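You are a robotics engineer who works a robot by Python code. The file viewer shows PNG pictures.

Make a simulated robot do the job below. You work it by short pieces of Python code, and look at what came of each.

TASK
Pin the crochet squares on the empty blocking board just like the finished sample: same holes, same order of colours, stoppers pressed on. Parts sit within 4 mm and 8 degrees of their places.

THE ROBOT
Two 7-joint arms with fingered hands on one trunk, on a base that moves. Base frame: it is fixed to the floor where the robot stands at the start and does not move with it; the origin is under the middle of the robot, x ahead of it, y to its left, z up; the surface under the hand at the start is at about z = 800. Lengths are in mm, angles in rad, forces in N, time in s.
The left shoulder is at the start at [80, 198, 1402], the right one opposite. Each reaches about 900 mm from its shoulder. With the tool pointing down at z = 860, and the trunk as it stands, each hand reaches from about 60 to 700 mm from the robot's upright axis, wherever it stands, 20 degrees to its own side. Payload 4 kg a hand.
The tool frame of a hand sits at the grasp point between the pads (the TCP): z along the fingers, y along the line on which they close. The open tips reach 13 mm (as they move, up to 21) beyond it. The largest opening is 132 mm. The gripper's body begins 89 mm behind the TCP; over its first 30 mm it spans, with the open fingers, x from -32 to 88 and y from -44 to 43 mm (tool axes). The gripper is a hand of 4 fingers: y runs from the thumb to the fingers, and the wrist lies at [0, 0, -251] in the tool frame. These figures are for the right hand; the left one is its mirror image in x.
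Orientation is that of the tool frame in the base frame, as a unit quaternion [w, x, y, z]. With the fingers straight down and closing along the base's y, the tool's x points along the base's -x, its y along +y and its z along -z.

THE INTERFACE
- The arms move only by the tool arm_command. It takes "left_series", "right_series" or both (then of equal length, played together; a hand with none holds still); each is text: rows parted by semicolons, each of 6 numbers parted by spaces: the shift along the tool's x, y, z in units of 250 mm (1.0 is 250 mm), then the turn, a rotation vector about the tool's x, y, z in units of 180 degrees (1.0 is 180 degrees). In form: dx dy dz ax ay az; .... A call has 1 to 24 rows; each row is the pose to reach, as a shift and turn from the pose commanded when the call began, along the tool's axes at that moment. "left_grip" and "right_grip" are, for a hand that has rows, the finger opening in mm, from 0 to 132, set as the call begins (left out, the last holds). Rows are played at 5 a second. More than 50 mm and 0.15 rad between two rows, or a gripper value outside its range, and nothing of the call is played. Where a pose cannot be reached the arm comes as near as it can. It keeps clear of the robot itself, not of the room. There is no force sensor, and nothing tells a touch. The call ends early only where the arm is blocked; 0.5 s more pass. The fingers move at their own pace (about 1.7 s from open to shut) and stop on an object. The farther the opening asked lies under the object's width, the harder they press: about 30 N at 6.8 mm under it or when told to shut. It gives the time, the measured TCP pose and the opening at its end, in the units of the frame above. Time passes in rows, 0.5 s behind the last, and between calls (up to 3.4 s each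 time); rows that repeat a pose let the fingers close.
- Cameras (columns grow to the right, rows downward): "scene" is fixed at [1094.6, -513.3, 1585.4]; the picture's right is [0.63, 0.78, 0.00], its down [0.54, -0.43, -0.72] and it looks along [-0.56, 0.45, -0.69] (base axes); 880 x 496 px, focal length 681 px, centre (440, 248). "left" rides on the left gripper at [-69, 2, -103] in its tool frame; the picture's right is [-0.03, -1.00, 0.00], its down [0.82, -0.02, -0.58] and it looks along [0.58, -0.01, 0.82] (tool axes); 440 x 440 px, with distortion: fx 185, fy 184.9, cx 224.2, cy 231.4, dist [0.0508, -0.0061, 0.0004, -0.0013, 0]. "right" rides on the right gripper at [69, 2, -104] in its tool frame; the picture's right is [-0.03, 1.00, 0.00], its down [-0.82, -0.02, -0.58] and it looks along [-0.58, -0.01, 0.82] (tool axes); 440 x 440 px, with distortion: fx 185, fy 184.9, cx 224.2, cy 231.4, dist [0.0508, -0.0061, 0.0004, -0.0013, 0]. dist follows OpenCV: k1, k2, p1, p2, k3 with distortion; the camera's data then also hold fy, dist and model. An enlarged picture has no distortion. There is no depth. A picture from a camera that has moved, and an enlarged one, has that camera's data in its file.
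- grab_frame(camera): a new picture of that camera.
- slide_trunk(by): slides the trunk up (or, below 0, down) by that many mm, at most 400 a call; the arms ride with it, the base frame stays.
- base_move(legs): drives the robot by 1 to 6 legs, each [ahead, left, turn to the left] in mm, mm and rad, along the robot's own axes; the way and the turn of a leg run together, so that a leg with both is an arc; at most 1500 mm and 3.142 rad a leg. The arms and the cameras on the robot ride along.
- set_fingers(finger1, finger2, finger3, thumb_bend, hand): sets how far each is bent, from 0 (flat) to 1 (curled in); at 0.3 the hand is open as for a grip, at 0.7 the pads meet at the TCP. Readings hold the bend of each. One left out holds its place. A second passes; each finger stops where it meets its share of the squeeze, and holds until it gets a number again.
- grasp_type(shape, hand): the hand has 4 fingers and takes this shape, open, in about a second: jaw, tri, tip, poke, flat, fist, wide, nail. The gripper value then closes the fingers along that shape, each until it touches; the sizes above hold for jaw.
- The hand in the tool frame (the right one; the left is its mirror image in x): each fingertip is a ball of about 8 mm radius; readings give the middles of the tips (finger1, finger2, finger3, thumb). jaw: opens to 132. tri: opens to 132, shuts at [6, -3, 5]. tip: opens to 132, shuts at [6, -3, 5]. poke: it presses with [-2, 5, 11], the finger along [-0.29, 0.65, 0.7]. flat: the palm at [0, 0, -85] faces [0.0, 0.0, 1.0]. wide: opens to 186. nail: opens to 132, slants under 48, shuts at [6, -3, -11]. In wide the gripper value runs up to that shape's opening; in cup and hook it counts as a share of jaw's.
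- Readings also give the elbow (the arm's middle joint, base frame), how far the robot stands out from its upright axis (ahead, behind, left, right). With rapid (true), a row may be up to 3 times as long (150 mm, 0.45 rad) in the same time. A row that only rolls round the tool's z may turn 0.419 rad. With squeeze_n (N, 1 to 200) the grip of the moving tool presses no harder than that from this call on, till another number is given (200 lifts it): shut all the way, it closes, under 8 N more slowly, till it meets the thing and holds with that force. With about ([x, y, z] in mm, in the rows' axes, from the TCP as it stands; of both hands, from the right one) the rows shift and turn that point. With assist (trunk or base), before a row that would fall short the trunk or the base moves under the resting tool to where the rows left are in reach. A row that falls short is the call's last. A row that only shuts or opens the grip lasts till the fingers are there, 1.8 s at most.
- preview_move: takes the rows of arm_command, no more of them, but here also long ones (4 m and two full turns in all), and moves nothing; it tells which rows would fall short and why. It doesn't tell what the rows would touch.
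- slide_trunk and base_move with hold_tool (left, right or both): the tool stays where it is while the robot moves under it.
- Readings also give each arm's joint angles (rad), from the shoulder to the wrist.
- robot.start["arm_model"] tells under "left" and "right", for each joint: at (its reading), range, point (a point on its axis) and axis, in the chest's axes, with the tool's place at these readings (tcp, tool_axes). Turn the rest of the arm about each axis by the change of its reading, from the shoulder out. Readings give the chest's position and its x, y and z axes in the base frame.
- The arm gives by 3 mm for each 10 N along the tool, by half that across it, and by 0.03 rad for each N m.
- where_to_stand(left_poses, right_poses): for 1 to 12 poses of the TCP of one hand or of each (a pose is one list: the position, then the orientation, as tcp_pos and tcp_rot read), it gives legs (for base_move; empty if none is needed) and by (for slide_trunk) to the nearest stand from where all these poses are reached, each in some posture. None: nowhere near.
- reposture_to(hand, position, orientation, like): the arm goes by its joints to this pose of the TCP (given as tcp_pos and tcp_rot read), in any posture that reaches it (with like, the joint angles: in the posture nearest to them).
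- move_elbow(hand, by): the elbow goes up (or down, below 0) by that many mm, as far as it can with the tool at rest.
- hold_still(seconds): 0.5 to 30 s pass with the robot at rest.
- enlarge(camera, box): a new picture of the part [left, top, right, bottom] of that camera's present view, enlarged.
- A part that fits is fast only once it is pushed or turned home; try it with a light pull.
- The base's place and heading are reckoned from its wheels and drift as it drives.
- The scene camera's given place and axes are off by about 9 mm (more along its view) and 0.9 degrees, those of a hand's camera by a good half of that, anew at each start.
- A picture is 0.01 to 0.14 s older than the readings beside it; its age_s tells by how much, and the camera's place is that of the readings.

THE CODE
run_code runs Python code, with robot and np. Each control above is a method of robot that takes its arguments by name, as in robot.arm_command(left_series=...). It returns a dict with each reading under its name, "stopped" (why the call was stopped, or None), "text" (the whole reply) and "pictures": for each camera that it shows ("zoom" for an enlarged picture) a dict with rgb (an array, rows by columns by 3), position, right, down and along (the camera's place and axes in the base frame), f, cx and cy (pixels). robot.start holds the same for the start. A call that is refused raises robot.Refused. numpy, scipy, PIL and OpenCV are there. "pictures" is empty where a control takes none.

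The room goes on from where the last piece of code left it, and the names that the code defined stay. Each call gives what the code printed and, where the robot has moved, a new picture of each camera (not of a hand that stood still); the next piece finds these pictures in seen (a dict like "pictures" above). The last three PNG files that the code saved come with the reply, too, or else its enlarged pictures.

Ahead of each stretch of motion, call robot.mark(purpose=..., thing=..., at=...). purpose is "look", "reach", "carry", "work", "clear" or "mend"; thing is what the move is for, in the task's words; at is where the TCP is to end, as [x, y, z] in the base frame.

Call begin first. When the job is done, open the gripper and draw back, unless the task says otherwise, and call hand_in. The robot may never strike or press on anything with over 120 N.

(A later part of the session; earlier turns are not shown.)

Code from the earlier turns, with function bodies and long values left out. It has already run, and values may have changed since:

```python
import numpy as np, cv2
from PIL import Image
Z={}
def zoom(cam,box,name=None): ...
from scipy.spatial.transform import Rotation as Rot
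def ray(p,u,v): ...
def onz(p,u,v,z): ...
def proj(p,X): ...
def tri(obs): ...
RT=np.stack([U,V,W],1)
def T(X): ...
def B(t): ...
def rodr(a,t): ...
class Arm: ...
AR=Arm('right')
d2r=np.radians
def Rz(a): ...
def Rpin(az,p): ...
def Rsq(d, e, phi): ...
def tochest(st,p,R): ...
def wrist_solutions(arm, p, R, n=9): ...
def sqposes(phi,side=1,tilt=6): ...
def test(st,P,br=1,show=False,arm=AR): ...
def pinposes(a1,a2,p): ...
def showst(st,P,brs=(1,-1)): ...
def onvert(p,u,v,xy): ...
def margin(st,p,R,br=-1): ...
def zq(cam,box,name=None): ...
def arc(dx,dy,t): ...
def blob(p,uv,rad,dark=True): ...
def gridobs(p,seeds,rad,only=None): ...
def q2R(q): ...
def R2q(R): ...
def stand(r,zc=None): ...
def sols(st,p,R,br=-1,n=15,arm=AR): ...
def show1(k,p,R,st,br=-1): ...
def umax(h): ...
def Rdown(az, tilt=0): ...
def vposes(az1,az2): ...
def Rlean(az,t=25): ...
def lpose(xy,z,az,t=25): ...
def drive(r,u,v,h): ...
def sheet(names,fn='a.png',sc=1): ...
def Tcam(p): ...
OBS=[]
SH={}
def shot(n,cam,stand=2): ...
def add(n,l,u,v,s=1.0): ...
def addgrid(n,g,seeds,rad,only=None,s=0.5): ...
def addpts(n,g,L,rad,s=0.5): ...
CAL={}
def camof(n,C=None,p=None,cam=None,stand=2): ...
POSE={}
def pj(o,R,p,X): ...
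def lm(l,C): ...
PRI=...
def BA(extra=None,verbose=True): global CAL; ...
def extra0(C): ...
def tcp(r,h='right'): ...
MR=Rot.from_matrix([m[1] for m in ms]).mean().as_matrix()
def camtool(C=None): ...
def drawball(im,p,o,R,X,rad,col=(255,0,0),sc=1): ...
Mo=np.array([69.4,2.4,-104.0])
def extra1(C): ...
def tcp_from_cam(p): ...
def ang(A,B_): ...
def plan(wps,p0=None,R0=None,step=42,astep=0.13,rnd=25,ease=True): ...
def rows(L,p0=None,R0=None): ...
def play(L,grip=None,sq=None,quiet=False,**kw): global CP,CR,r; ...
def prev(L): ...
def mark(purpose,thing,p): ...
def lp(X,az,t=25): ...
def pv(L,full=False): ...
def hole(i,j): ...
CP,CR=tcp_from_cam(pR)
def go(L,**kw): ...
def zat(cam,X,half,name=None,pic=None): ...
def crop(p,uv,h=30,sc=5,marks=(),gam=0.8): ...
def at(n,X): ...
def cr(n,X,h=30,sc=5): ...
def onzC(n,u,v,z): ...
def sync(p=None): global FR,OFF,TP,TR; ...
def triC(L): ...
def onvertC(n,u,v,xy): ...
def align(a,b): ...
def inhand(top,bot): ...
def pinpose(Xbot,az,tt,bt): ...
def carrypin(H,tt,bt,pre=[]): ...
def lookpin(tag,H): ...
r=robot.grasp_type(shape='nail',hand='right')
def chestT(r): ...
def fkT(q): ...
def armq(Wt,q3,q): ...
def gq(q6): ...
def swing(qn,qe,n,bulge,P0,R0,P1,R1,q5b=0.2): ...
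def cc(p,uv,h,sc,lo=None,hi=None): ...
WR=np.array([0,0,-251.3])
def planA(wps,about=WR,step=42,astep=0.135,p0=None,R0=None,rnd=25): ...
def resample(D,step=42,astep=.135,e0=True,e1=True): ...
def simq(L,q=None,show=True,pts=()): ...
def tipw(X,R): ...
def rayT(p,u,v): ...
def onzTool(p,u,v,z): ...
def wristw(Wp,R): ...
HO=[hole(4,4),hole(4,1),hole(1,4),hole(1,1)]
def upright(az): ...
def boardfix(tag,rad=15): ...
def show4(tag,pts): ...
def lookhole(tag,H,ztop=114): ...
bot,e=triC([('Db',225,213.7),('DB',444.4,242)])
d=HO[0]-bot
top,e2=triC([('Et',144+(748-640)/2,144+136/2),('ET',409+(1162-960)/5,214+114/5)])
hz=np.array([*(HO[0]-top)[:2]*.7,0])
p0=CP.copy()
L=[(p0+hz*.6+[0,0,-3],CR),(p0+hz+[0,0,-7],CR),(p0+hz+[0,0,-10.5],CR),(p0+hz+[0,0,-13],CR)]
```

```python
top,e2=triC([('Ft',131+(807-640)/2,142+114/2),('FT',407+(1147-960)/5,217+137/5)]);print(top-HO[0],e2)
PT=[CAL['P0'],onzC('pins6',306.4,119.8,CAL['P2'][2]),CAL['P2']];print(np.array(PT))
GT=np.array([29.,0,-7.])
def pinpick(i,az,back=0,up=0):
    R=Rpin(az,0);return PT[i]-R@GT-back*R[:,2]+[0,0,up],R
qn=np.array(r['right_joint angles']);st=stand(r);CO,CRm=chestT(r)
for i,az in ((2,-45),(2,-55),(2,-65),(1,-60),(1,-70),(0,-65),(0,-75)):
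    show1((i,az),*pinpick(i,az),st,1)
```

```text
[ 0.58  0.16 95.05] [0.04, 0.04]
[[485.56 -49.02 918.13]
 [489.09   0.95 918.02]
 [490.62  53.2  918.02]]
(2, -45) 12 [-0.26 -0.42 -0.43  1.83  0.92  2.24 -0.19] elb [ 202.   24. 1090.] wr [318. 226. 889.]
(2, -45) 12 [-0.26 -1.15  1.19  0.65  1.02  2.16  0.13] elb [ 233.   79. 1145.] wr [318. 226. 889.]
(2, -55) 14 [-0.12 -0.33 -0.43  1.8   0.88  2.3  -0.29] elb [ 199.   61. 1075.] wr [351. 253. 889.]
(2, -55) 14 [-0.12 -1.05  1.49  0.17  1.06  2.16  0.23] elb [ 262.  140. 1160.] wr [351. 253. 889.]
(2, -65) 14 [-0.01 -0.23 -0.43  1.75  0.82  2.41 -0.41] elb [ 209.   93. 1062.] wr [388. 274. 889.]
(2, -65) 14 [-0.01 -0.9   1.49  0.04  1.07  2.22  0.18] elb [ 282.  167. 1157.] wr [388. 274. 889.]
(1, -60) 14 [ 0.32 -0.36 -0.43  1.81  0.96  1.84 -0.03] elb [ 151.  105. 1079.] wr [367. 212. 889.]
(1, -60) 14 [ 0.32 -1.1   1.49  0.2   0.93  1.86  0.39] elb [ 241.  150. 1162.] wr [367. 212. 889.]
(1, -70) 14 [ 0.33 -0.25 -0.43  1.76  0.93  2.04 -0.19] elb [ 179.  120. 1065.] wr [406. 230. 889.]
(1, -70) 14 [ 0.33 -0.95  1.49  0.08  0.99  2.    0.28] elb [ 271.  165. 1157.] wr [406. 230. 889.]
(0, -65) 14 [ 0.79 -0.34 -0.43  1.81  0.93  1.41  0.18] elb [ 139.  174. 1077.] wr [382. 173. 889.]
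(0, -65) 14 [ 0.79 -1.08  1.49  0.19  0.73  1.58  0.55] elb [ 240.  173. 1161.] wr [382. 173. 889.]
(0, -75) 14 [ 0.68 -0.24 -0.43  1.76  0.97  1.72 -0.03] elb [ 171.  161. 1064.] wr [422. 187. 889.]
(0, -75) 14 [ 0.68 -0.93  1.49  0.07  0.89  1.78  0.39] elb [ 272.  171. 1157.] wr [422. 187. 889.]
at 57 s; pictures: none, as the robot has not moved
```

```python
from scipy.interpolate import PchipInterpolator
def handpts(shape='nail',w=0):
    S=[]
    ch={'nail':[(8,-11,8),(25,-15,10),(46,-42,11),(35,-85,12)],'jaw':[(8,5,8),(21,-7,10),(43,-33,11),(35,-85,12)]}[shape]
    for sx in (18,-18):
        for sy in (1,-1):
            C_=[np.array([sx,sy*(y+w/2*k),z,rr]) for (y,z,rr),k in zip(ch,(1,.9,.5,0))]
            for a,b in zip(C_[:-1],C_[1:]):
                for t in (0,.33,.66): S.append(a+(b-a)*t)
    for z in (-105,-125,-145):
        for y in (-25,0,25):
            for x in (-14,14): S.append([x,y,z,21])
        S.append([-44,0,z-8,13])
    S+=[[72,2,-108,22],[50,2,-125,16],[0,0,-175,45],[0,0,-205,48],[0,0,-251,68]]
    return np.array(S)
def box(c,h,yaw=0): return (np.array(c,float),np.array(h,float),Rz(d2r(yaw)))
SQ={'g1':(545,-224),'w1':(607,-228),'p1':(669,-233),'b1':(731,-237),'w2':(557,-80),'b2':(619,-85),'y2':(681,-90),'r2':(743,-95),'g3':(569,59),'r3':(631,54),'y3':(693,49),'p3':(755,44)}
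WORLD={'table':box([660,200,752],[300,620,50]),'tray':box([620,-85,806],[190,240,10],-4.3),'holder':box([490,25,815],[14,92,12],-4.3),'sampleb':box([469,408,812],[85,85,11]),'stack':box([469,408,873],[52,52,52]),'board':box([760,464,812],[85,85,10.5])}
for k,c in SQ.items(): WORLD[k]=box([*c,857],[4,51,52],-4.3)
for i in range(3): WORLD['pin%d'%i]=box([*PT[i][:2],870],[3,3,48])
WORLD['bp0']=box([*HO[0][:2],870],[3,3,48])
def dist(S,skip=()):
    best=(1e9,None,None)
    for k,(c,h,Rb) in WORLD.items():
        if k in skip: continue
        q=np.abs((S[:,:3]-c)@Rb)-h;d=np.linalg.norm(np.maximum(q,0),axis=1)+np.minimum(q.max(1),0)-S[:,3];i=d.argmin()
        if d[i]<best[0]: best=(round(float(d[i])),k,int(i))
    return best
def clear(L,shape='nail',w=0,held=None,skip=(),qs=None,hskip=None):
    H=handpts(shape,w);out=[]
    for n,(p,R) in enumerate(L):
        S=np.c_[p+H[:,:3]@R.T,H[:,3]]
        if qs is not None:
            ps=fkT(qs[n])[2];S=np.vstack([S]+[[*(ps[5]+(ps[3]-ps[5])*t),55] for t in (.2,.4,.6,.8,1)])
        o=dist(S,skip)[:2]
        if held is not None: o=o+dist(np.c_[p+held[:,:3]@R.T,held[:,3]],skip if hskip is None else hskip)[:2]
        out.append(o)
    return out
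def keyq(p,R,br,q3,near=None):
    S=sols(st,p,R,br,30)
    q=min(S,key=lambda q:abs(q[2]-q3));return AR.ik(CRm.T@(p-CO),CRm.T@R,q)[0]
def jpath(keys,p0,R0,p1,R1,step=42,astep=.135,e0=True,e1=True):
    """keys: list of (wrist point, q3, q5, q6, q7); smooth curve through them, ends tied to the exact poses"""
    K=np.array([[*k[0],*k[1:]] for k in keys]);c=np.r_[0,np.cumsum(np.maximum(np.linalg.norm(np.diff(K[:,:3],axis=0),axis=1)/300,np.abs(np.diff(K[:,4:],axis=0)).max(1)))]
    f=PchipInterpolator(c/c[-1],K);q=np.array(r['right_joint angles']);D=[];ss=np.linspace(0,1,70);Q=[]
    for s_ in ss:
        k=f(s_);q[4:]=k[4:];q=armq(k[:3],k[3],q);D.append(fkT(q)[:2]);Q.append(q.copy())
    d0=(p0-D[0][0],Rot.from_matrix(R0@D[0][1].T).as_rotvec());d1=(p1-D[-1][0],Rot.from_matrix(R1@D[-1][1].T).as_rotvec())
    return [(p+d0[0]*(1-s_)+d1[0]*s_,Rot.from_rotvec(d0[1]*(1-s_)+d1[1]*s_).as_matrix()@R) for s_,(p,R) in zip(ss,D)]
def key(q): return (fkT(q)[2][5],q[2],q[4],q[5],q[6])
def report(L,**kw):
    qs=simq(L,show=False);cl=clear(L,qs=qs,**kw)
    for (p,R),q,c in zip(L,qs,cl): print(q,p.round(),'wr',(p+R@WR).round(),'az %.0f pitch %.0f'%(np.degrees(np.arctan2(R[1,2],R[0,2])),-np.degrees(np.arcsin(R[2,2]))),c)
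pb=CP-35*CR[:,2]+[0,0,8]
qa=AR.ik(CRm.T@(pb-CO),CRm.T@CR,qn)[0]
pe_,Re_=pinpick(2,-55,back=22,up=0)
k2=keyq(*wristw([420,255,960],Rpin(-12,8)),1,.5);k3=keyq(*wristw([335,268,915],Rpin(-42,-4)),1,.5);k4=keyq(pe_,Re_,1,.5);print(k2,k3,k4)
D=jpath([key(qa),([540,268,1000],.45,1.9,0,-0.1),key(k2),key(k3),key(k4)],pb,CR,pe_,Re_)
L=resample([(CP,CR)]+D);print(len(L));report(L,w=16);print(pv(L[:24]))
```

```text
[ 0.23 -0.76  0.5   1.52  1.22  0.89  0.07] [-0.32 -0.82  0.5   1.39  0.78  2.33 -0.35] [-0.31 -0.76  0.5   1.25  0.79  2.6  -0.42]
19
[ 0.5   0.21  0.16  0.67  2.4  -0.97 -0.49] [789. 484. 885.] wr [645. 278. 885.] az 55 pitch -0 (6, 'board')
[ 0.51  0.02  0.29  0.85  2.34 -0.87 -0.41] [786. 465. 915.] wr [629. 269. 909.] az 51 pitch -2 (33, 'board')
[ 0.5  -0.15  0.42  1.02  2.28 -0.69 -0.35] [789. 447. 951.] wr [612. 269. 942.] az 45 pitch -2 (49, 'bp0')
[ 0.48 -0.28  0.52  1.14  2.22 -0.49 -0.31] [789. 425. 976.] wr [592. 269. 969.] az 38 pitch -2 (53, 'stack')
[ 0.46 -0.39  0.58  1.23  2.19 -0.31 -0.3 ] [786. 400. 987.] wr [572. 268. 988.] az 32 pitch 0 (52, 'stack')
[ 0.44 -0.46  0.58  1.34  2.21 -0.13 -0.36] [780. 374. 986.] wr [553. 268. 998.] az 25 pitch 3 (51, 'stack')
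[ 0.42 -0.39  0.32  1.58  2.2   0.07 -0.43] [770. 346. 974.] wr [ 532.  268. 1000.] az 18 pitch 6 (48, 'stack')
[ 0.39 -0.3   0.01  1.8   1.98  0.25 -0.3 ] [752. 315. 956.] wr [509. 266. 995.] az 11 pitch 9 (46, 'stack')
[ 0.36 -0.33 -0.06  1.86  1.76  0.4  -0.19] [731. 284. 941.] wr [485. 262. 987.] az 5 pitch 11 (44, 'stack')
[ 0.32 -0.37 -0.09  1.89  1.57  0.56 -0.11] [707. 253. 929.] wr [460. 259. 978.] az -1 pitch 11 (42, 'stack')
[ 0.27 -0.41 -0.12  1.9   1.39  0.74 -0.05] [680. 222. 924.] wr [434. 256. 967.] az -8 pitch 10 (40, 'stack')
[ 0.2  -0.45 -0.15  1.91  1.24  0.97 -0.03] [653. 192. 927.] wr [412. 255. 957.] az -15 pitch 7 (38, 'stack')
[ 0.09 -0.48 -0.16  1.91  1.09  1.25 -0.06] [624. 169. 939.] wr [389. 256. 949.] az -20 pitch 2 (20, 'g3')
[-0.07 -0.5  -0.18  1.9   0.94  1.59 -0.15] [590. 154. 956.] wr [363. 259. 941.] az -25 pitch -4 (26, 'g3')
[-0.25 -0.5  -0.2   1.87  0.82  1.98 -0.3 ] [555. 135. 958.] wr [342. 264. 930.] az -31 pitch -7 (37, 'g3')
[-0.32 -0.48 -0.2   1.83  0.77  2.24 -0.4 ] [531. 111. 942.] wr [335. 267. 919.] az -38 pitch -5 (29, 'pin2')
[-0.33 -0.46 -0.21  1.79  0.75  2.43 -0.46] [511.  90. 921.] wr [335. 269. 909.] az -46 pitch -3 (13, 'pin2')
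[-0.32 -0.42 -0.23  1.73  0.73  2.58 -0.51] [491.  72. 899.] wr [337. 271. 895.] az -52 pitch -1 (14, 'pin2')
[-0.31 -0.41 -0.23  1.7   0.73  2.64 -0.53] [482.  65. 889.] wr [338. 271. 889.] az -55 pitch 0 (19, 'pin2')
right hand would fall short: row 11, 12, 13, 14, 15, 16, 17, 18, 19 (row 11: the arm would meet the robot's body; short by 26.0 mm and 0.087 rad; another posture of the arm reaches the last pose; with assist the robot looks for a place from which the rows are in reach)
at 57 s; pictures: scene
```

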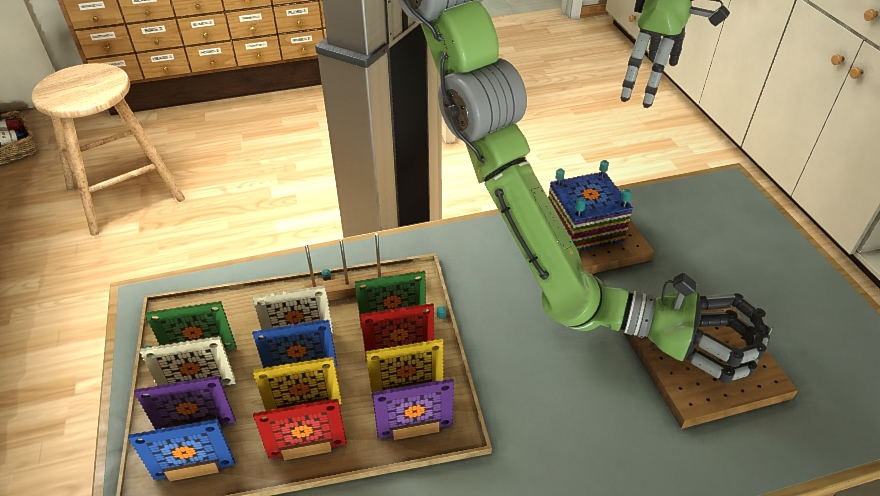

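```python
def bpose(p,R): return [float(x) for x in B(p)]+R2q(RT@R)
def wts(L):
    x=robot.where_to_stand(right_poses=[bpose(*w[:2]) for w in L]);return x['text'].replace('\n',' | ')[:300]
def pinplace(H,az,dz):
    R=Rpin(az,0);return H+[0,0,dz]-R@np.array([-82.5,0,-6]),R
for i,az in ((2,-45),(2,-55),(2,-65),(1,-60),(1,-70),(0,-65),(0,-75)):
    print(i,az,wts([pinpick(i,az),pinpick(i,az,up=30),pinpick(i,az,back=20)]))
print(wts([pinpick(2,-60),pinpick(2,-60,up=30),pinpick(1,-68),pinpick(1,-68,up=30),pinpick(0,-75),pinpick(0,-75,up=30),wristw([420,255,940],Rpin(-12,0)),pinplace(HO[1],45,-19),pinplace(HO[2],55,-19),pinplace(HO[3],55,-19)]))
```

```text
2 -45 legs: [] | by: 0.0
2 -55 legs: [] | by: 0.0
2 -65 legs: [] | by: 0.0
1 -60 legs: [[-75.0, 0.0, 0.0]] | by: 0.0
1 -70 legs: [[0.0, 75.0, 0.0]] | by: 0.0
0 -65 legs: [[0.0, 75.0, 0.0]] | by: 0.0
0 -75 legs: [[0.0, 0.0, 0.262]] | by: 0.0
legs: [[-75.0, 0.0, 0.0]] | by: -300.0
at 57 s; pictures: scene
```

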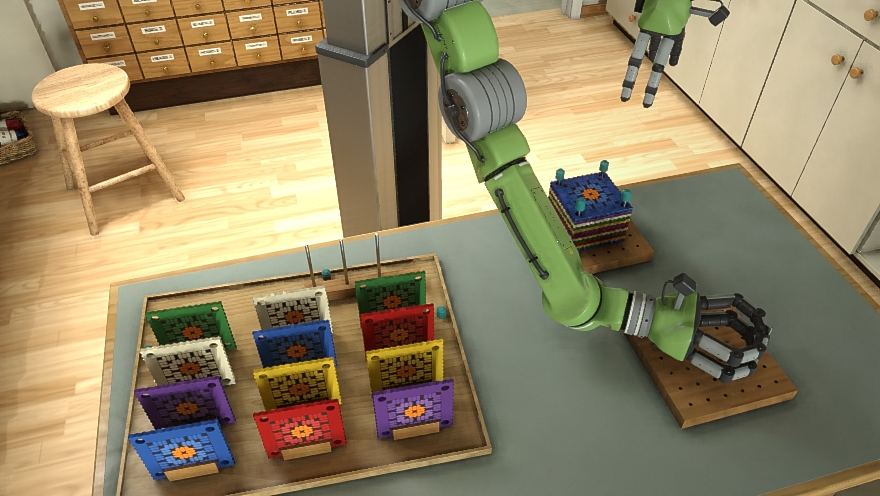

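```python
import time
def hypo(L,st2):
    Q=Rz(d2r(st[2]-st2[2]));o=np.array([st[0],st[1],st[3]]);o2=np.array([st2[0],st2[1],st2[3]])
    return [(o+Q@(w[0]-o2),Q@w[1]) for w in L]
def okat(L,st2):
    t=wts(hypo(L,st2));return t.startswith('legs: [] | by: 0.0')
G={'p2':[pinpick(2,-55),pinpick(2,-55,back=22,up=30)],'p1':[pinpick(1,-65),pinpick(1,-65,up=32)],'p0':[pinpick(0,-72),pinpick(0,-72,up=32)],
 'tr':[wristw([x,260,925],Rpin(a,0)) for x,a in ((370,-20),(420,0),(470,15),(520,30))],'h':[pinplace(HO[1],45,-19),pinplace(HO[2],55,-19),pinplace(HO[3],55,-19)]}
t0=time.time()
for h,zc in ((45,1362),(45,1400),(45,1425),(35,1362),(35,1390),(27,1362),(20,1350)):
    print(h,zc,{k:okat(v,(st[0],st[1],h,zc)) for k,v in G.items()},round(time.time()-t0))
```

```text
45 1362 {'p2': True, 'p1': False, 'p0': False, 'tr': False, 'h': False} 1
45 1400 {'p2': True, 'p1': False, 'p0': False, 'tr': True, 'h': False} 2
45 1425 {'p2': False, 'p1': False, 'p0': False, 'tr': False, 'h': False} 4
35 1362 {'p2': True, 'p1': True, 'p0': False, 'tr': True, 'h': False} 5
35 1390 {'p2': True, 'p1': True, 'p0': False, 'tr': False, 'h': False} 6
27 1362 {'p2': True, 'p1': True, 'p0': True, 'tr': False, 'h': False} 9
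20 1350 {'p2': True, 'p1': True, 'p0': True, 'tr': False, 'h': False} 10
at 57 s; pictures: scene
```

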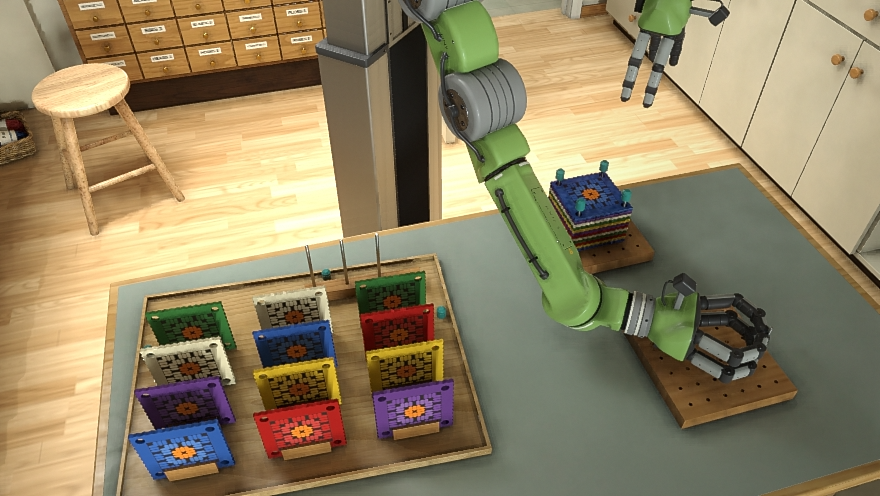

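```python
def atstand(st2):
    global st,CO,CRm
    st=st2;CO=np.array([st2[0],st2[1],st2[3]]);CRm=Rz(d2r(st2[2]))
st0=stand(r);CO0,CRm0=chestT(r)
def restore():
    global st,CO,CRm
    st=stand(r);CO,CRm=chestT(r)
def trip(st2,i,az):
    atstand(st2)
    pb=CP-45*CR[:,2]+[0,0,25];qa=keyq(pb,CR,-1,.3)
    pe_,Re_=pinpick(i,az,back=22)
    k2=keyq(*wristw([430,245,940],Rpin(-10,3)),1,.4);k3=keyq(*wristw([345,262,912],Rpin(-40,-4)),1,.4);k4=keyq(pe_,Re_,1,.4)
    D=jpath([key(qa),([550,262,975],.4,2.0,0,-0.2),key(k2),key(k3),key(k4)],pb,CR,pe_,Re_)
    L=resample([(pb,CR)]+D,step=48,astep=.15)+[pinpick(i,az),pinpick(i,az,up=30)]
    restore();return L
for h,zc in ((45,1400),(38,1380),(35,1362),(30,1362),(25,1355)):
    st2=(st0[0],st0[1],h,zc)
    for i,az in ((2,-55),(1,-62),(0,-70)):
        try:
            L=trip(st2,i,az);print(h,zc,i,len(L),pv(hypo(L,st2))[:150])
        except Exception as e: restore();print(h,zc,i,'err',e)
```

```text
45 1400 2 18 right hand would fall short: row 10, 11, 12, 13, 14, 15, 16, 17, 18 (row 10: the arm would meet the robot's body; short by 21.0 mm and 0.07 rad; anoth
45 1400 1 19 right hand would fall short: row 10, 11, 12, 13, 14, 15, 16, 17, 18, 19 (row 10: the arm would meet the robot's body; short by 16.0 mm and 0.052 rad; 
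45 1400 0 20 right hand would fall short: row 10, 11, 12, 13, 14, 15, 16, 17, 18, 19, 20 (row 10: the arm would meet the robot's body; short by 17.0 mm and 0.052 r
38 1380 2 18 every row is in reach
38 1380 1 19 every row is in reach
38 1380 0 20 right hand would fall short: row 17, 18, 19, 20 (row 17: the arm would meet the robot's body; short by 10.0 mm and 0.035 rad; the last pose is in reac
35 1362 2 18 every row is in reach
35 1362 1 19 every row is in reach
35 1362 0 20 right hand would fall short: row 19, 20 (row 19: the arm would meet the robot's body; short by 21.0 mm and 0.0 rad; the last pose is in reach with the
30 1362 2 18 every row is in reach
30 1362 1 19 every row is in reach
30 1362 0 20 right hand would fall short: row 20 (row 20: the arm would meet the robot's body; short by 9.0 mm and 0.0 rad; another posture of the arm reaches the 
25 1355 2 18 every row is in reach
25 1355 1 19 every row is in reach
25 1355 0 19 every row is in reach
at 57 s; pictures: scene
```

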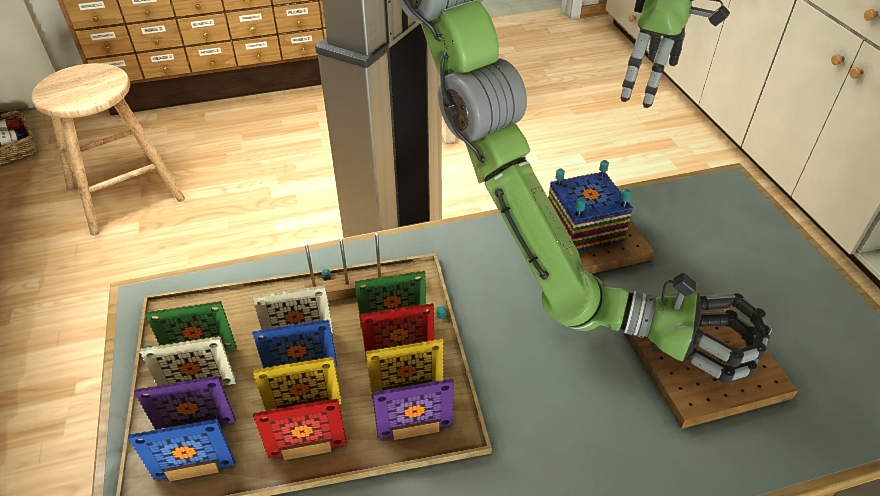

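```python
CUR=2
def xf(o,R,stand_=None):
    k=CUR if stand_ is None else stand_
    if k==2: return o,R
    s_=CAL['st%d'%k];Q=Rz(s_[2]/1000);c=np.array([100,200,0]);return Q@(o-c)+c+[s_[0],s_[1],0],Q@R
def tcp(r,h='right'): return xf(T(r[h+'_tcp_pos']),RT.T@q2R(np.array(r[h+'_tcp_rot'])/np.linalg.norm(r[h+'_tcp_rot'])))
def tcp_from_cam(p):
    o,Rc=Tcam(p);R=Rc@MR.T;return xf(o-R@Mo,R)
def chestT(r): return xf(T(r['chest position']),RT.T@Rot.from_matrix(np.array(r['chest axes']).T).as_matrix())
def stand(r,zc=None):
    o,R=chestT(r);return (o[0],o[1],np.degrees(np.arctan2(R[1,0],R[0,0])),zc or o[2])
def shot(n,cam,stand=None): SH[n]=(cam,CUR if stand is None else stand);POSE.pop(n,None)
_camof=camof
def camof(n,C=None,p=None,cam=None,stand=None): return _camof(n,C,p,cam,CUR if stand is None else stand)
def release(back=45,up=22):
    z=CR[:,2];L=[(CP+[0,0,2],CR),(CP+[0,0,2]-3*z,CR),(CP+[0,0,7]-16*z,CR),(CP+[0,0,up*.75]-back*.8*z,CR),(CP+[0,0,up]-back*z,CR)]
    mark('clear','pin',L[-1][0]);go(L,grip=16)
release()
P_before=(CP.copy(),CR.copy())
mark('reach','pin',pinpick(2,-55)[0])
r=robot.base_move(legs=[[0,0,d2r(-20)]],hold_tool='right');print(r['stopped'],r['robot x, y, heading'],r['time'],r['right_joint angles'])
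CUR=3;CAL['st3']=np.zeros(3);PRI['st3']=(np.zeros(3),[3,3,8]);print(tcp(r)[0]-CP,Rot.from_matrix(tcp(r)[1]@CR.T).as_rotvec()*1000)
sync();zat('right',hole(3,3),90,'G3',FR);zat('scene',HO[0]+[0,0,50],50,'s1')
```

```text
t 58.0 stop None cmd [776.83 466.55 901.6 ] err [-0.02 -0.47  1.  ] ang [-0.81 -0.56  3.74] w 14.4 q [ 0.54  0.04  0.27  0.83  2.27 -0.95 -0.35]
None [180.6, 200.0, 0.031] 61.3 [0.065, 0.384, 0.073, 0.574, 2.466, -0.906, -0.578]
[ 3.6 -8.6  0.6] [-0.85 -0.53 -7.92]
at 61 s; pictures: scene, right, left, 335_zoom.png, 336_zoom.png
```

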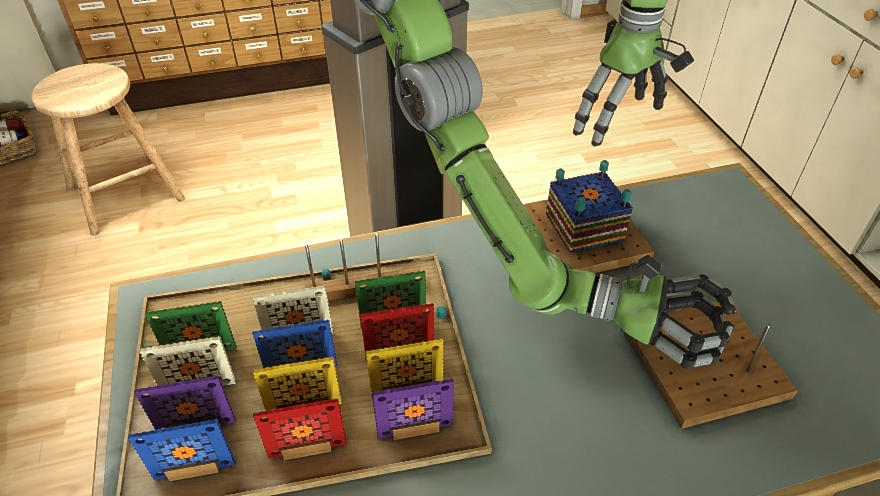

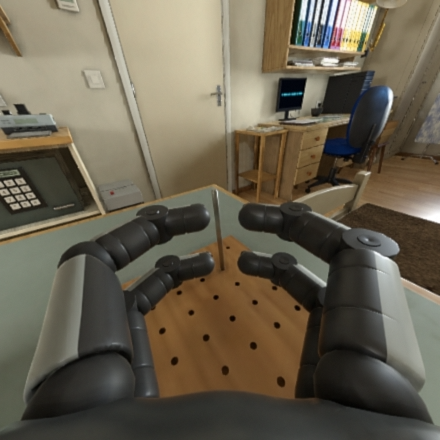

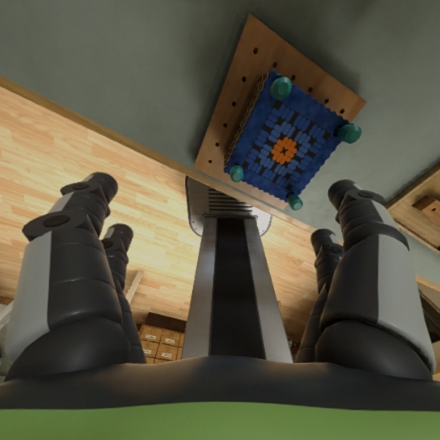

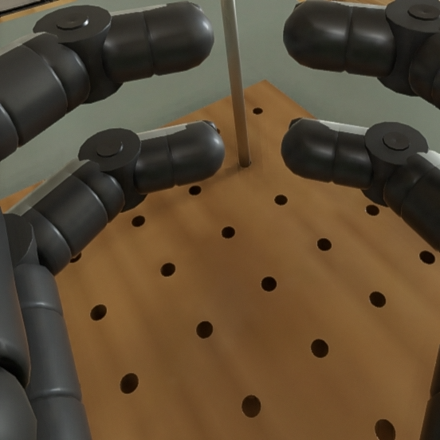

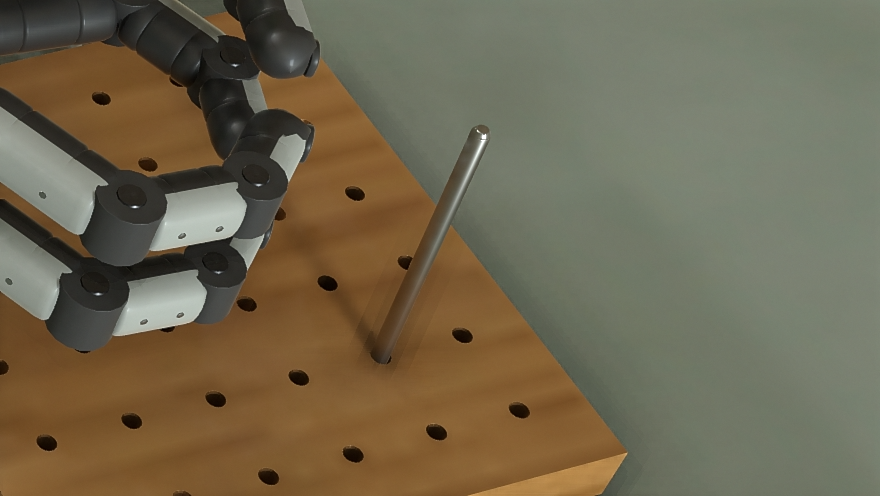

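```python
def autogrid(n,rad=16,g='B',s=0.5,maxd=.75,skip=()):
    k=0
    for i in range(6):
        for j in range(6):
            if (i,j) in skip: continue
            q=at(n,lm((g,i,j),CAL));b=blob(Z[n],q,rad)
            if b is not None and np.linalg.norm(b[:2]+.5-q)<rad*maxd: add(n,(g,i,j),b[0]+.5,b[1]+.5,s);k+=1
    return k
def boardshift(n):
    d=[]
    for i in range(6):
        for j in range(6):
            q=at(n,hole(i,j));b=blob(Z[n],q,20)
            if b is not None and np.linalg.norm(b[:2]+.5-q)<14: d.append(onzC(n,b[0]+.5,b[1]+.5,CAL['zb'][0])-hole(i,j))
    return len(d),np.median(d,0)
print('board moved',boardshift('s1'))
print(autogrid('G3',17,skip=[(4,4)]))
keep={k:v for k,v in CAL.items() if k.startswith('fix')}
for n in list(SH):
    if not any(o[0]==n for o in OBS) and SH[n][0]!='scene': SH.pop(n);POSE.pop(n,None)
s=BA(extra1,verbose=False);print(CAL['st3'],CAL['gB'],CAL['right'],CAL[POSE['G3']])
a,b=tcp(r),tcp_from_cam(Z['G3']);CP=(a[0]+b[0])/2;CR=Rot.from_matrix([a[1],b[1]]).mean().as_matrix();print(a[0],b[0]);restore();print(st)
PT=[CAL['P0'],onzC('pins6',306.4,119.8,CAL['P2'][2]),CAL['P2']];HO=[hole(4,4),hole(4,1),hole(1,4),hole(1,1)]
def topin(i,az,branch):
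    qa=AR.ik(CRm.T@(CP-CO),CRm.T@CR,np.array(r['right_joint angles']))[0]
    pe_,Re_=pinpick(i,az,back=20)
    k2=keyq(*wristw([430,245,940],Rpin(-10,3)),1,.4);k3=keyq(*wristw([345,262,914],Rpin(-40,-5)),1,.4);k4=keyq(pe_,Re_,1,.4)
    return resample(jpath([key(qa),([550,258,975],.4,2.0,0,-0.2),key(k2),key(k3),key(k4)],CP,CR,pe_,Re_),step=46,astep=.14)
L=topin(2,-55,-1);report(L,w=16);print(pv(L))
```

```text
board moved (19, array([ 0.13, -0.02,  0.  ]))
9
[0.11 2.47 4.41] [759.83 464.07   1.76] [-0.46 -2.82 -0.47  8.79 -3.44  4.11] [ 0.    0.06 -0.32 -0.67 -0.08 -0.2 ]
[779.4  463.42 902.2 ] [778.26 465.11 902.46]
(np.float64(94.38817827172342), np.float64(257.69602091421), np.float64(24.625939387142363), np.float64(1381.7))
[ 0.06  0.24  0.19  0.72  2.43 -0.78 -0.53] [781. 454. 926.] wr [623. 259. 920.] az 51 pitch -1 (45, 'board')
[ 0.04  0.06  0.33  0.88  2.35 -0.56 -0.44] [783. 435. 945.] wr [604. 259. 945.] az 45 pitch 0 (61, 'bp0')
[ 0.02 -0.07  0.43  0.97  2.28 -0.37 -0.39] [782. 414. 949.] wr [585. 259. 962.] az 38 pitch 3 (54, 'stack')
[-0.   -0.17  0.5   1.04  2.24 -0.18 -0.39] [779. 390. 944.] wr [567. 258. 972.] az 32 pitch 6 (50, 'stack')
[-0.02 -0.17  0.37  1.22  2.26  0.02 -0.47] [772. 363. 932.] wr [548. 258. 975.] az 25 pitch 10 (45, 'stack')
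[-0.05 -0.07  0.02  1.5   2.06  0.22 -0.37] [760. 331. 917.] wr [527. 256. 972.] az 18 pitch 13 (42, 'stack')
[-0.08 -0.09 -0.07  1.59  1.79  0.39 -0.21] [744. 296. 908.] wr [503. 253. 966.] az 10 pitch 13 (42, 'stack')
[-0.11 -0.13 -0.1   1.64  1.55  0.56 -0.1 ] [725. 262. 907.] wr [479. 250. 957.] az 3 pitch 12 (43, 'stack')
[-0.15 -0.17 -0.13  1.67  1.33  0.74 -0.02] [703. 231. 915.] wr [454. 247. 948.] az -4 pitch 8 (44, 'stack')
[-0.2  -0.21 -0.14  1.69  1.16  0.95  0.03] [678. 203. 926.] wr [431. 245. 940.] az -10 pitch 3 (44, 'stack')
[-0.27 -0.25 -0.16  1.71  1.05  1.19  0.01] [649. 175. 938.] wr [408. 246. 934.] az -16 pitch -1 (25, 'g3')
[-0.37 -0.28 -0.17  1.72  0.95  1.48 -0.09] [612. 152. 948.] wr [382. 250. 929.] az -23 pitch -4 (13, 'g3')
[-0.48 -0.3  -0.18  1.72  0.87  1.79 -0.23] [574. 130. 950.] wr [359. 256. 923.] az -30 pitch -6 (19, 'g3')
[-0.56 -0.29 -0.18  1.7   0.81  2.07 -0.36] [544. 107. 940.] wr [346. 261. 916.] az -38 pitch -5 (22, 'g3')
[-0.59 -0.27 -0.19  1.66  0.77  2.29 -0.45] [518.  86. 921.] wr [342. 265. 906.] az -46 pitch -3 (7, 'pin2')
[-0.61 -0.25 -0.21  1.6   0.74  2.49 -0.53] [494.  70. 899.] wr [339. 268. 894.] az -52 pitch -1 (10, 'pin2')
[-0.61 -0.23 -0.21  1.58  0.72  2.57 -0.56] [483.  64. 889.] wr [339. 270. 889.] az -55 pitch -0 (17, 'pin2')
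every row is in reach
at 61 s; pictures: scene
```

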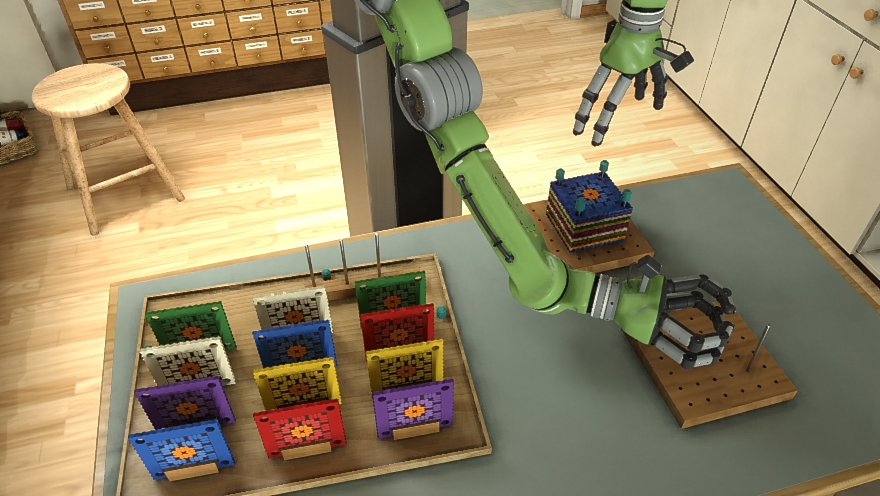

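```python
def topin(i,az):
    qa=AR.ik(CRm.T@(CP-CO),CRm.T@CR,np.array(r['right_joint angles']))[0]
    pe_,Re_=pinpick(i,az,back=42,up=6)
    k2=keyq(*wristw([425,250,942],Rpin(-8,1)),1,.4);k3=keyq(*wristw([335,272,920],Rpin(-36,-7)),1,.4);k4=keyq(pe_,Re_,1,.4)
    D=jpath([key(qa),([550,258,975],.4,2.0,0,-0.2),key(k2),key(k3),key(k4)],CP,CR,pe_,Re_)
    return resample(D+[pinpick(i,az,back=18)],step=46,astep=.14)
L=topin(2,-55);report(L[9:],w=16) if 0 else print(clear(L,w=16))
mark('reach','pin',pinpick(2,-55)[0]);go(L);sync()
def lookstand(tag,X):
    zat('right',X,37,tag+'t',FR);zat('scene',X,41,tag+'T');zq('right',[150,150,300,300],tag+'w');shot(tag+'w','right')
    pts=[('t',at(tag+'t',X),80),('T',at(tag+'T',X),32)];print(pts);show4(tag,pts);sheet([tag+'w',tag+'T'],'b.png')
lookstand('H',PT[2])
```

```text
[(44, 'board'), (60, 'bp0'), (55, 'stack'), (50, 'stack'), (45, 'stack'), (42, 'stack'), (41, 'stack'), (40, 'stack'), (40, 'stack'), (39, 'stack'), (38, 'stack'), (30, 'g3'), (34, 'g3'), (42, 'g3'), (26, 'pin2'), (29, 'pin2'), (28, 'table'), (15, 'pin2')]
t 66.0 stop None cmd [484.43  62.1  889.22] err [ 0.65 -1.23 -0.02] ang [ 0.58 -3.11  1.11] w 14.5 q [-0.6  -0.3  -0.08  1.51  0.74  2.54 -0.54]
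[('t', array([222.45, 220.38]), 80), ('T', array([441.04, 248.07]), 32)]
at 66 s; pictures: scene, right, a.png, b.png
```

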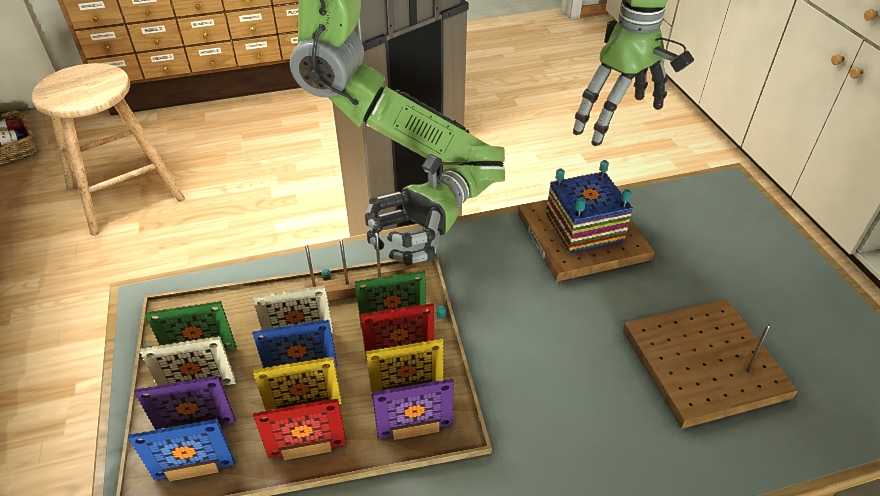

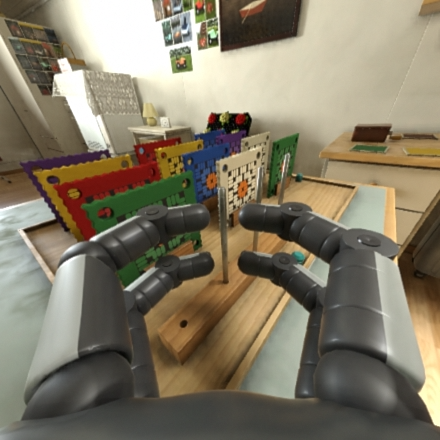

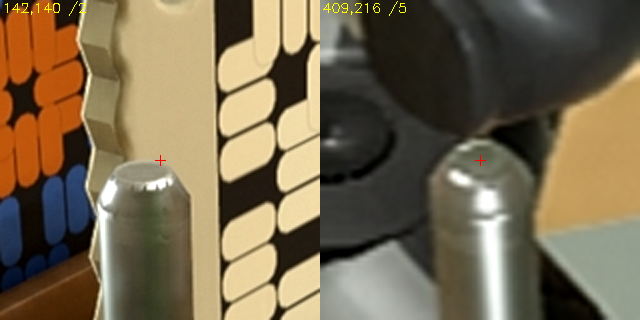

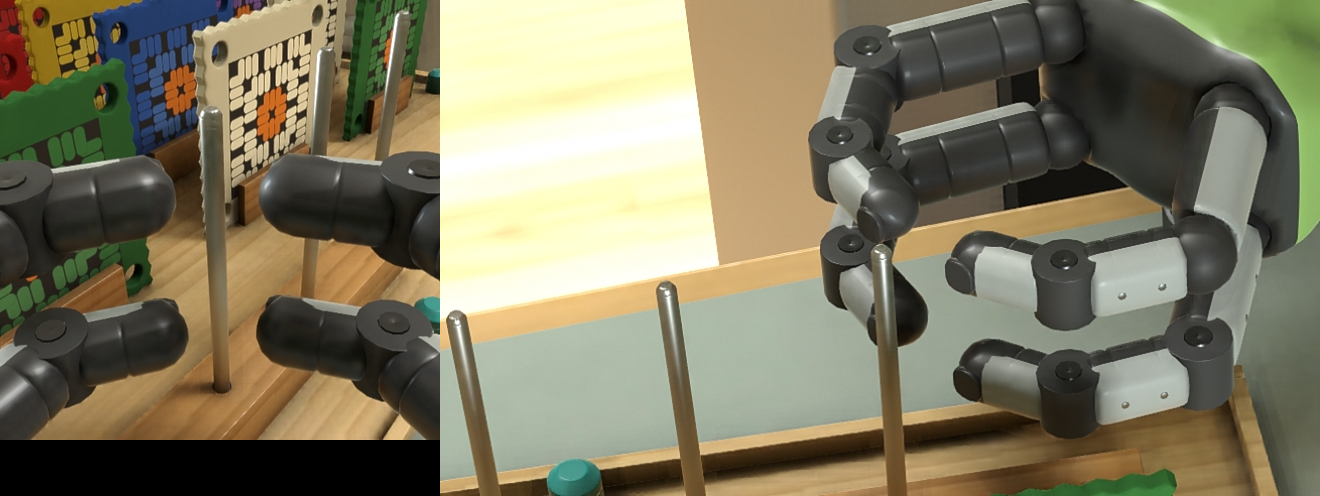

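```python
def truepose():
    a,b=tcp(r),tcp_from_cam(FR);return (a[0]+b[0])/2,Rot.from_matrix([a[1],b[1]]).mean().as_matrix()
def pin_approach(tag,uvt,uvT,uvb):
    top,e=triC([(tag+'t',*uvt),(tag+'T',*uvT)]);base=onzC(tag+'w',*uvb,CAL['P1b'][2])
    pc,Rc=tcp_from_cam(Z[tag+'t']);a=Rc.T@(top-pc);b=Rc.T@(base-pc)
    print('top',top,e,'base',base,'in tool',a,b,'cam-cmd',pc-CP,'read-cmd',tcp(r)[0]-CP)
    return top,base,a,b
top,base,a,b=pin_approach('H',(213.5,225),(440.5,247.6),(222,386))
im=cv2.resize((255*(Z['HT']['rgb']/255.)**.6).astype(np.uint8),None,fx=2,fy=2,interpolation=cv2.INTER_CUBIC)
pc,Rc=tcp_from_cam(Z['Ht'])
for X in np.array(r['right_fingertips']): drawball(im,Z['HT'],*camof('HT'),pc+Rc@X,8,sc=2)
Image.fromarray(im[250:900,700:1400]).save('a.png')
```

```text
top [491.09  53.37 918.11] [0.61, 0.61] base [492.72  52.09 827.09] in tool [28.84 -0.31  8.74] [-62.19  -0.69  10.43] cam-cmd [ 1.49 -1.79  0.02] read-cmd [ 0.65 -1.23 -0.02]
at 66 s; pictures: a.png
```

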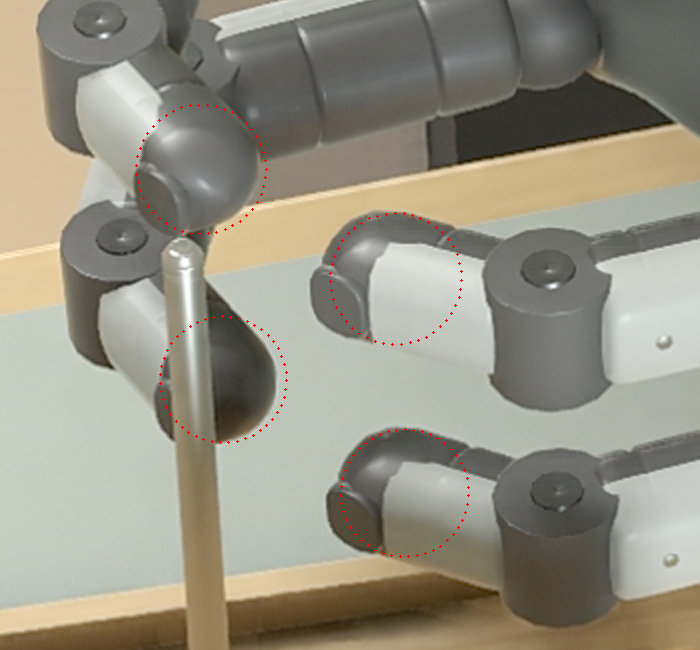

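```python
def pin_grab(tag,uvt,uvb,a,b,zg=-6.8):
    ya=onzTool(Z[tag+'t'],*uvt,a[2]);yb=onzTool(Z[tag+'w'],*uvb,b[2]);k=(a[0])/(a[0]-b[0])
    y=ya[1]+(yb[1]-ya[1])*k;z=a[2]+(b[2]-a[2])*k;print('y',y,'z',z)
    p=CP+CR@[a[0]-29,y,z-zg];mark('reach','pin',p)
    go([(CP+(p-CP)*x,CR) for x in (.5,.88,1)])
    play([(CP,CR)]*2,grip=0,sq=5);print(r['right_fingertips'])
    mark('carry','pin',pinplace(HO[NP],AZH[NP],-17)[0])
    go([(CP+[0,0,4],CR),(CP+[0,0,10],CR)]);print(r['right_fingertips']);sync()
    zq('right',[160,170,295,305],'h1');shot('h1','right');zat('scene',CP+CR@[10,0,-6],41,'s1');sheet(['h1','s1'])
NP=1;AZH=[55,48,55,55]
pin_grab('H',(213.5,225),(222,386),a,b)
```

```text
y -0.7789825548188792 z 9.277793473348018
t 66.9 stop None cmd [494.29  49.38 889.06] err [-0.03 -1.99 -0.76] ang [ 0.58 -3.11  1.11] w 14.5 q [-0.52 -0.32 -0.09  1.53  0.81  2.4  -0.43]
t 68.2 stop None cmd [494.29  49.38 889.06] err [ 0.04 -1.64 -0.76] ang [ 1.55 -4.86  3.1 ] w 0.0 q [-0.52 -0.32 -0.09  1.53  0.81  2.4  -0.43]
[[17.3, 8.1, -10.4], [-17.9, 6.7, -9.5], [-17.4, -8.1, -9.9], [18.5, -7.2, -10.9]]
t 69.2 stop None cmd [494.29  49.38 899.06] err [ 0.09 -2.27  0.24] ang [ 1.55 -4.86  3.1 ] w 0.0 q [-0.52 -0.34 -0.07  1.57  0.8   2.4  -0.47]
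[[17.3, 8.1, -10.4], [-17.9, 6.7, -9.5], [-17.4, -8.1, -9.9], [18.5, -7.2, -10.9]]
at 69 s; pictures: scene, right, a.png
```

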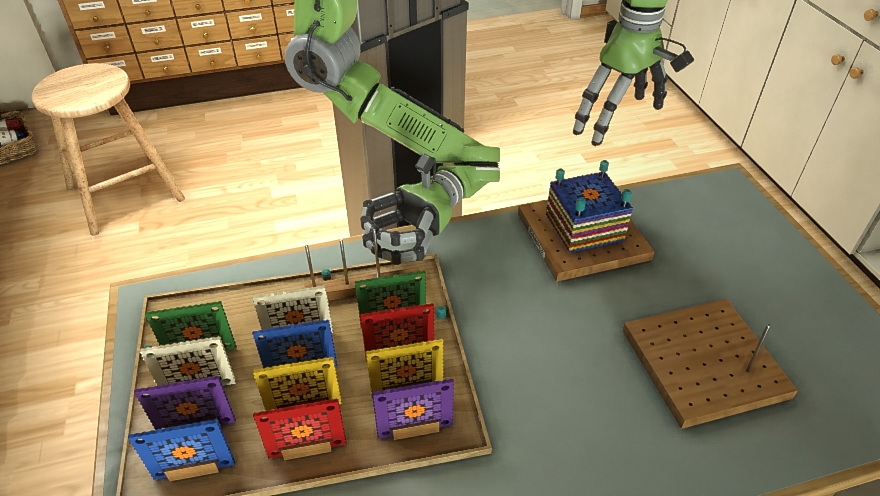

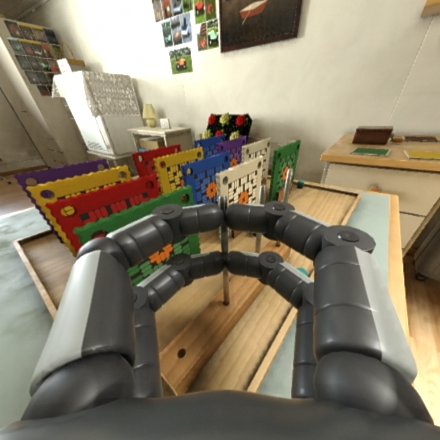

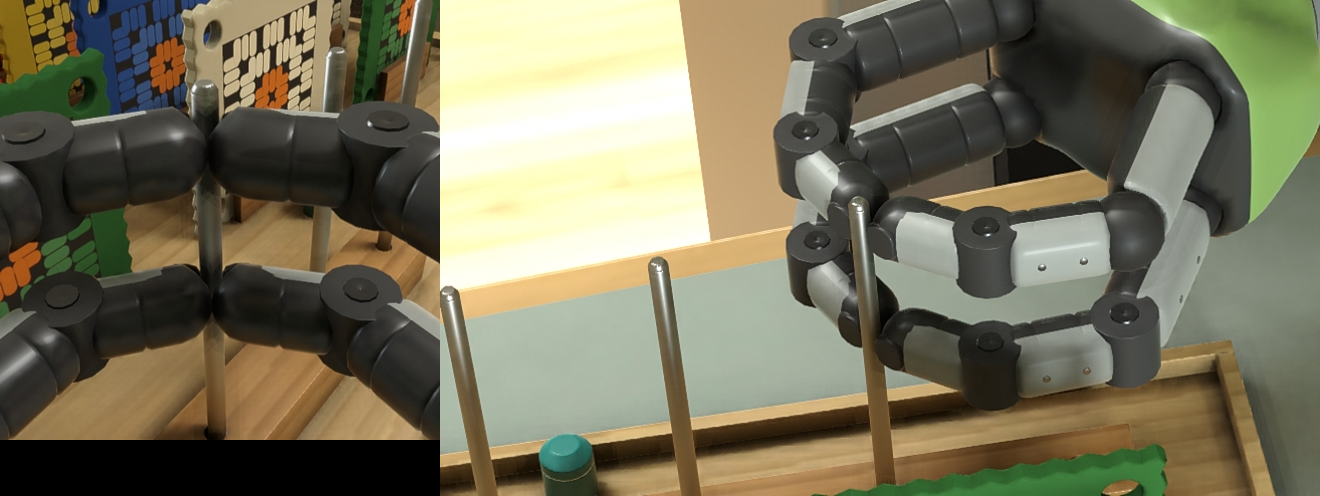

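```python
def pinpts(tt,bt): return np.array([[*(tt+(bt-tt)*x),2.5] for x in np.linspace(0,1,6)])
def measure_held(uvt,uvT):
    top,e=triC([('h1',*uvt),('s1',*uvT)]);a=CR.T@(top-CP);print('top in hand (cmd)',a,e);return a
a=measure_held((203,84),(419,202))
tt=np.array([a[0],-1.2,-5.]);bt=np.array([a[0]-112,0,-5.])
def carry2(H,az,first):
    Re=upright(az);zc=922
    W=[(np.array([CP[0],CP[1],zc]),CR,6)]+first+[(np.array([555,198,zc+2]),Rpin(-16,0),50),(np.array([668,298,zc+4]),Rpin(12,0),60),(*tipw(H+[-16,-20,17],upright(az-7)),25),tipw(H+[0,0,4.5],Re)]
    D0=[(CP+[0,0,z],CR) for z in (6,13)]
    L=D0+planA(W,p0=D0[-1][0],step=42,astep=.135)
    return L
L=carry2(HO[1],48,[(np.array([497,105,922]),Rpin(-46,0),30)])
print(len(L));report(L,held=pinpts(tt,bt),skip=('pin2',));print(pv(L[:24]))
```

```text
top in hand (cmd) [27.52  0.71 -2.47] [1.02, 1.02]
17
[-0.52 -0.35 -0.06  1.59  0.79  2.41 -0.5 ] [494.  49. 905.] wr [350. 255. 905.] az -55 pitch 0 (35, 'tray', -9, 'holder')
[-0.52 -0.36 -0.05  1.61  0.78  2.41 -0.53] [494.  49. 912.] wr [350. 255. 912.] az -55 pitch 0 (38, 'pin1', -2, 'holder')
[-0.59 -0.38 -0.04  1.65  0.74  2.46 -0.59] [496.  66. 922.] wr [342. 264. 922.] az -52 pitch -0 (51, 'stack', 8, 'holder')
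[-0.71 -0.36 -0.03  1.64  0.74  2.46 -0.6 ] [502. 102. 922.] wr [324. 280. 922.] az -45 pitch -0 (52, 'stack', 8, 'holder')
[-0.73 -0.36 -0.04  1.65  0.84  2.26 -0.47] [520. 127. 923.] wr [320. 279. 923.] az -37 pitch 0 (53, 'g3', 16, 'holder')
[-0.74 -0.37 -0.05  1.66  0.91  2.07 -0.36] [536. 151. 923.] wr [318. 276. 923.] az -30 pitch -0 (53, 'g3', 20, 'tray')
[-0.71 -0.38 -0.05  1.67  0.97  1.85 -0.25] [553. 177. 924.] wr [320. 271. 924.] az -22 pitch -0 (53, 'g3', 27, 'tray')
[-0.65 -0.38 -0.06  1.67  1.01  1.6  -0.13] [574. 204. 924.] wr [331. 266. 924.] az -14 pitch 0 (57, 'stack', 35, 'table')
[-0.53 -0.37 -0.06  1.67  1.03  1.31  0.  ] [600. 231. 925.] wr [351. 260. 925.] az -7 pitch 0 (48, 'stack', 36, 'table')
[-0.39 -0.33 -0.06  1.64  1.02  0.99  0.16] [631. 259. 925.] wr [380. 254. 925.] az 1 pitch -0 (40, 'stack', 36, 'table')
[-0.26 -0.27 -0.06  1.6   0.94  0.71  0.35] [661. 287. 926.] wr [413. 249. 926.] az 9 pitch -0 (39, 'stack', 37, 'table')
[-0.16 -0.19 -0.08  1.55  0.72  0.48  0.65] [691. 316. 925.] wr [450. 246. 926.] az 16 pitch 0 (40, 'stack', 37, 'table')
[-0.07 -0.07 -0.12  1.48  0.25  0.33  1.17] [722. 344. 925.] wr [491. 245. 925.] az 23 pitch 0 (43, 'stack', 36, 'table')
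[ 0.    0.06 -0.13  1.36 -0.46  0.35  1.85] [752. 373. 925.] wr [536. 244. 925.] az 31 pitch 0 (45, 'stack', 17, 'board')
[ 0.05  0.19 -0.13  1.2  -0.91  0.49  2.19] [777. 400. 924.] wr [581. 243. 924.] az 38 pitch 0 (54, 'table', 15, 'board')
[ 0.09  0.35 -0.16  0.99 -1.07  0.68  2.22] [796. 420. 917.] wr [619. 242. 917.] az 45 pitch -0 (47, 'table', 8, 'board')
[ 0.11  0.44 -0.18  0.86 -1.12  0.78  2.17] [803. 428. 912.] wr [635. 241. 912.] az 48 pitch 0 (42, 'table', 2, 'board')
every row is in reach
at 69 s; pictures: scene
```

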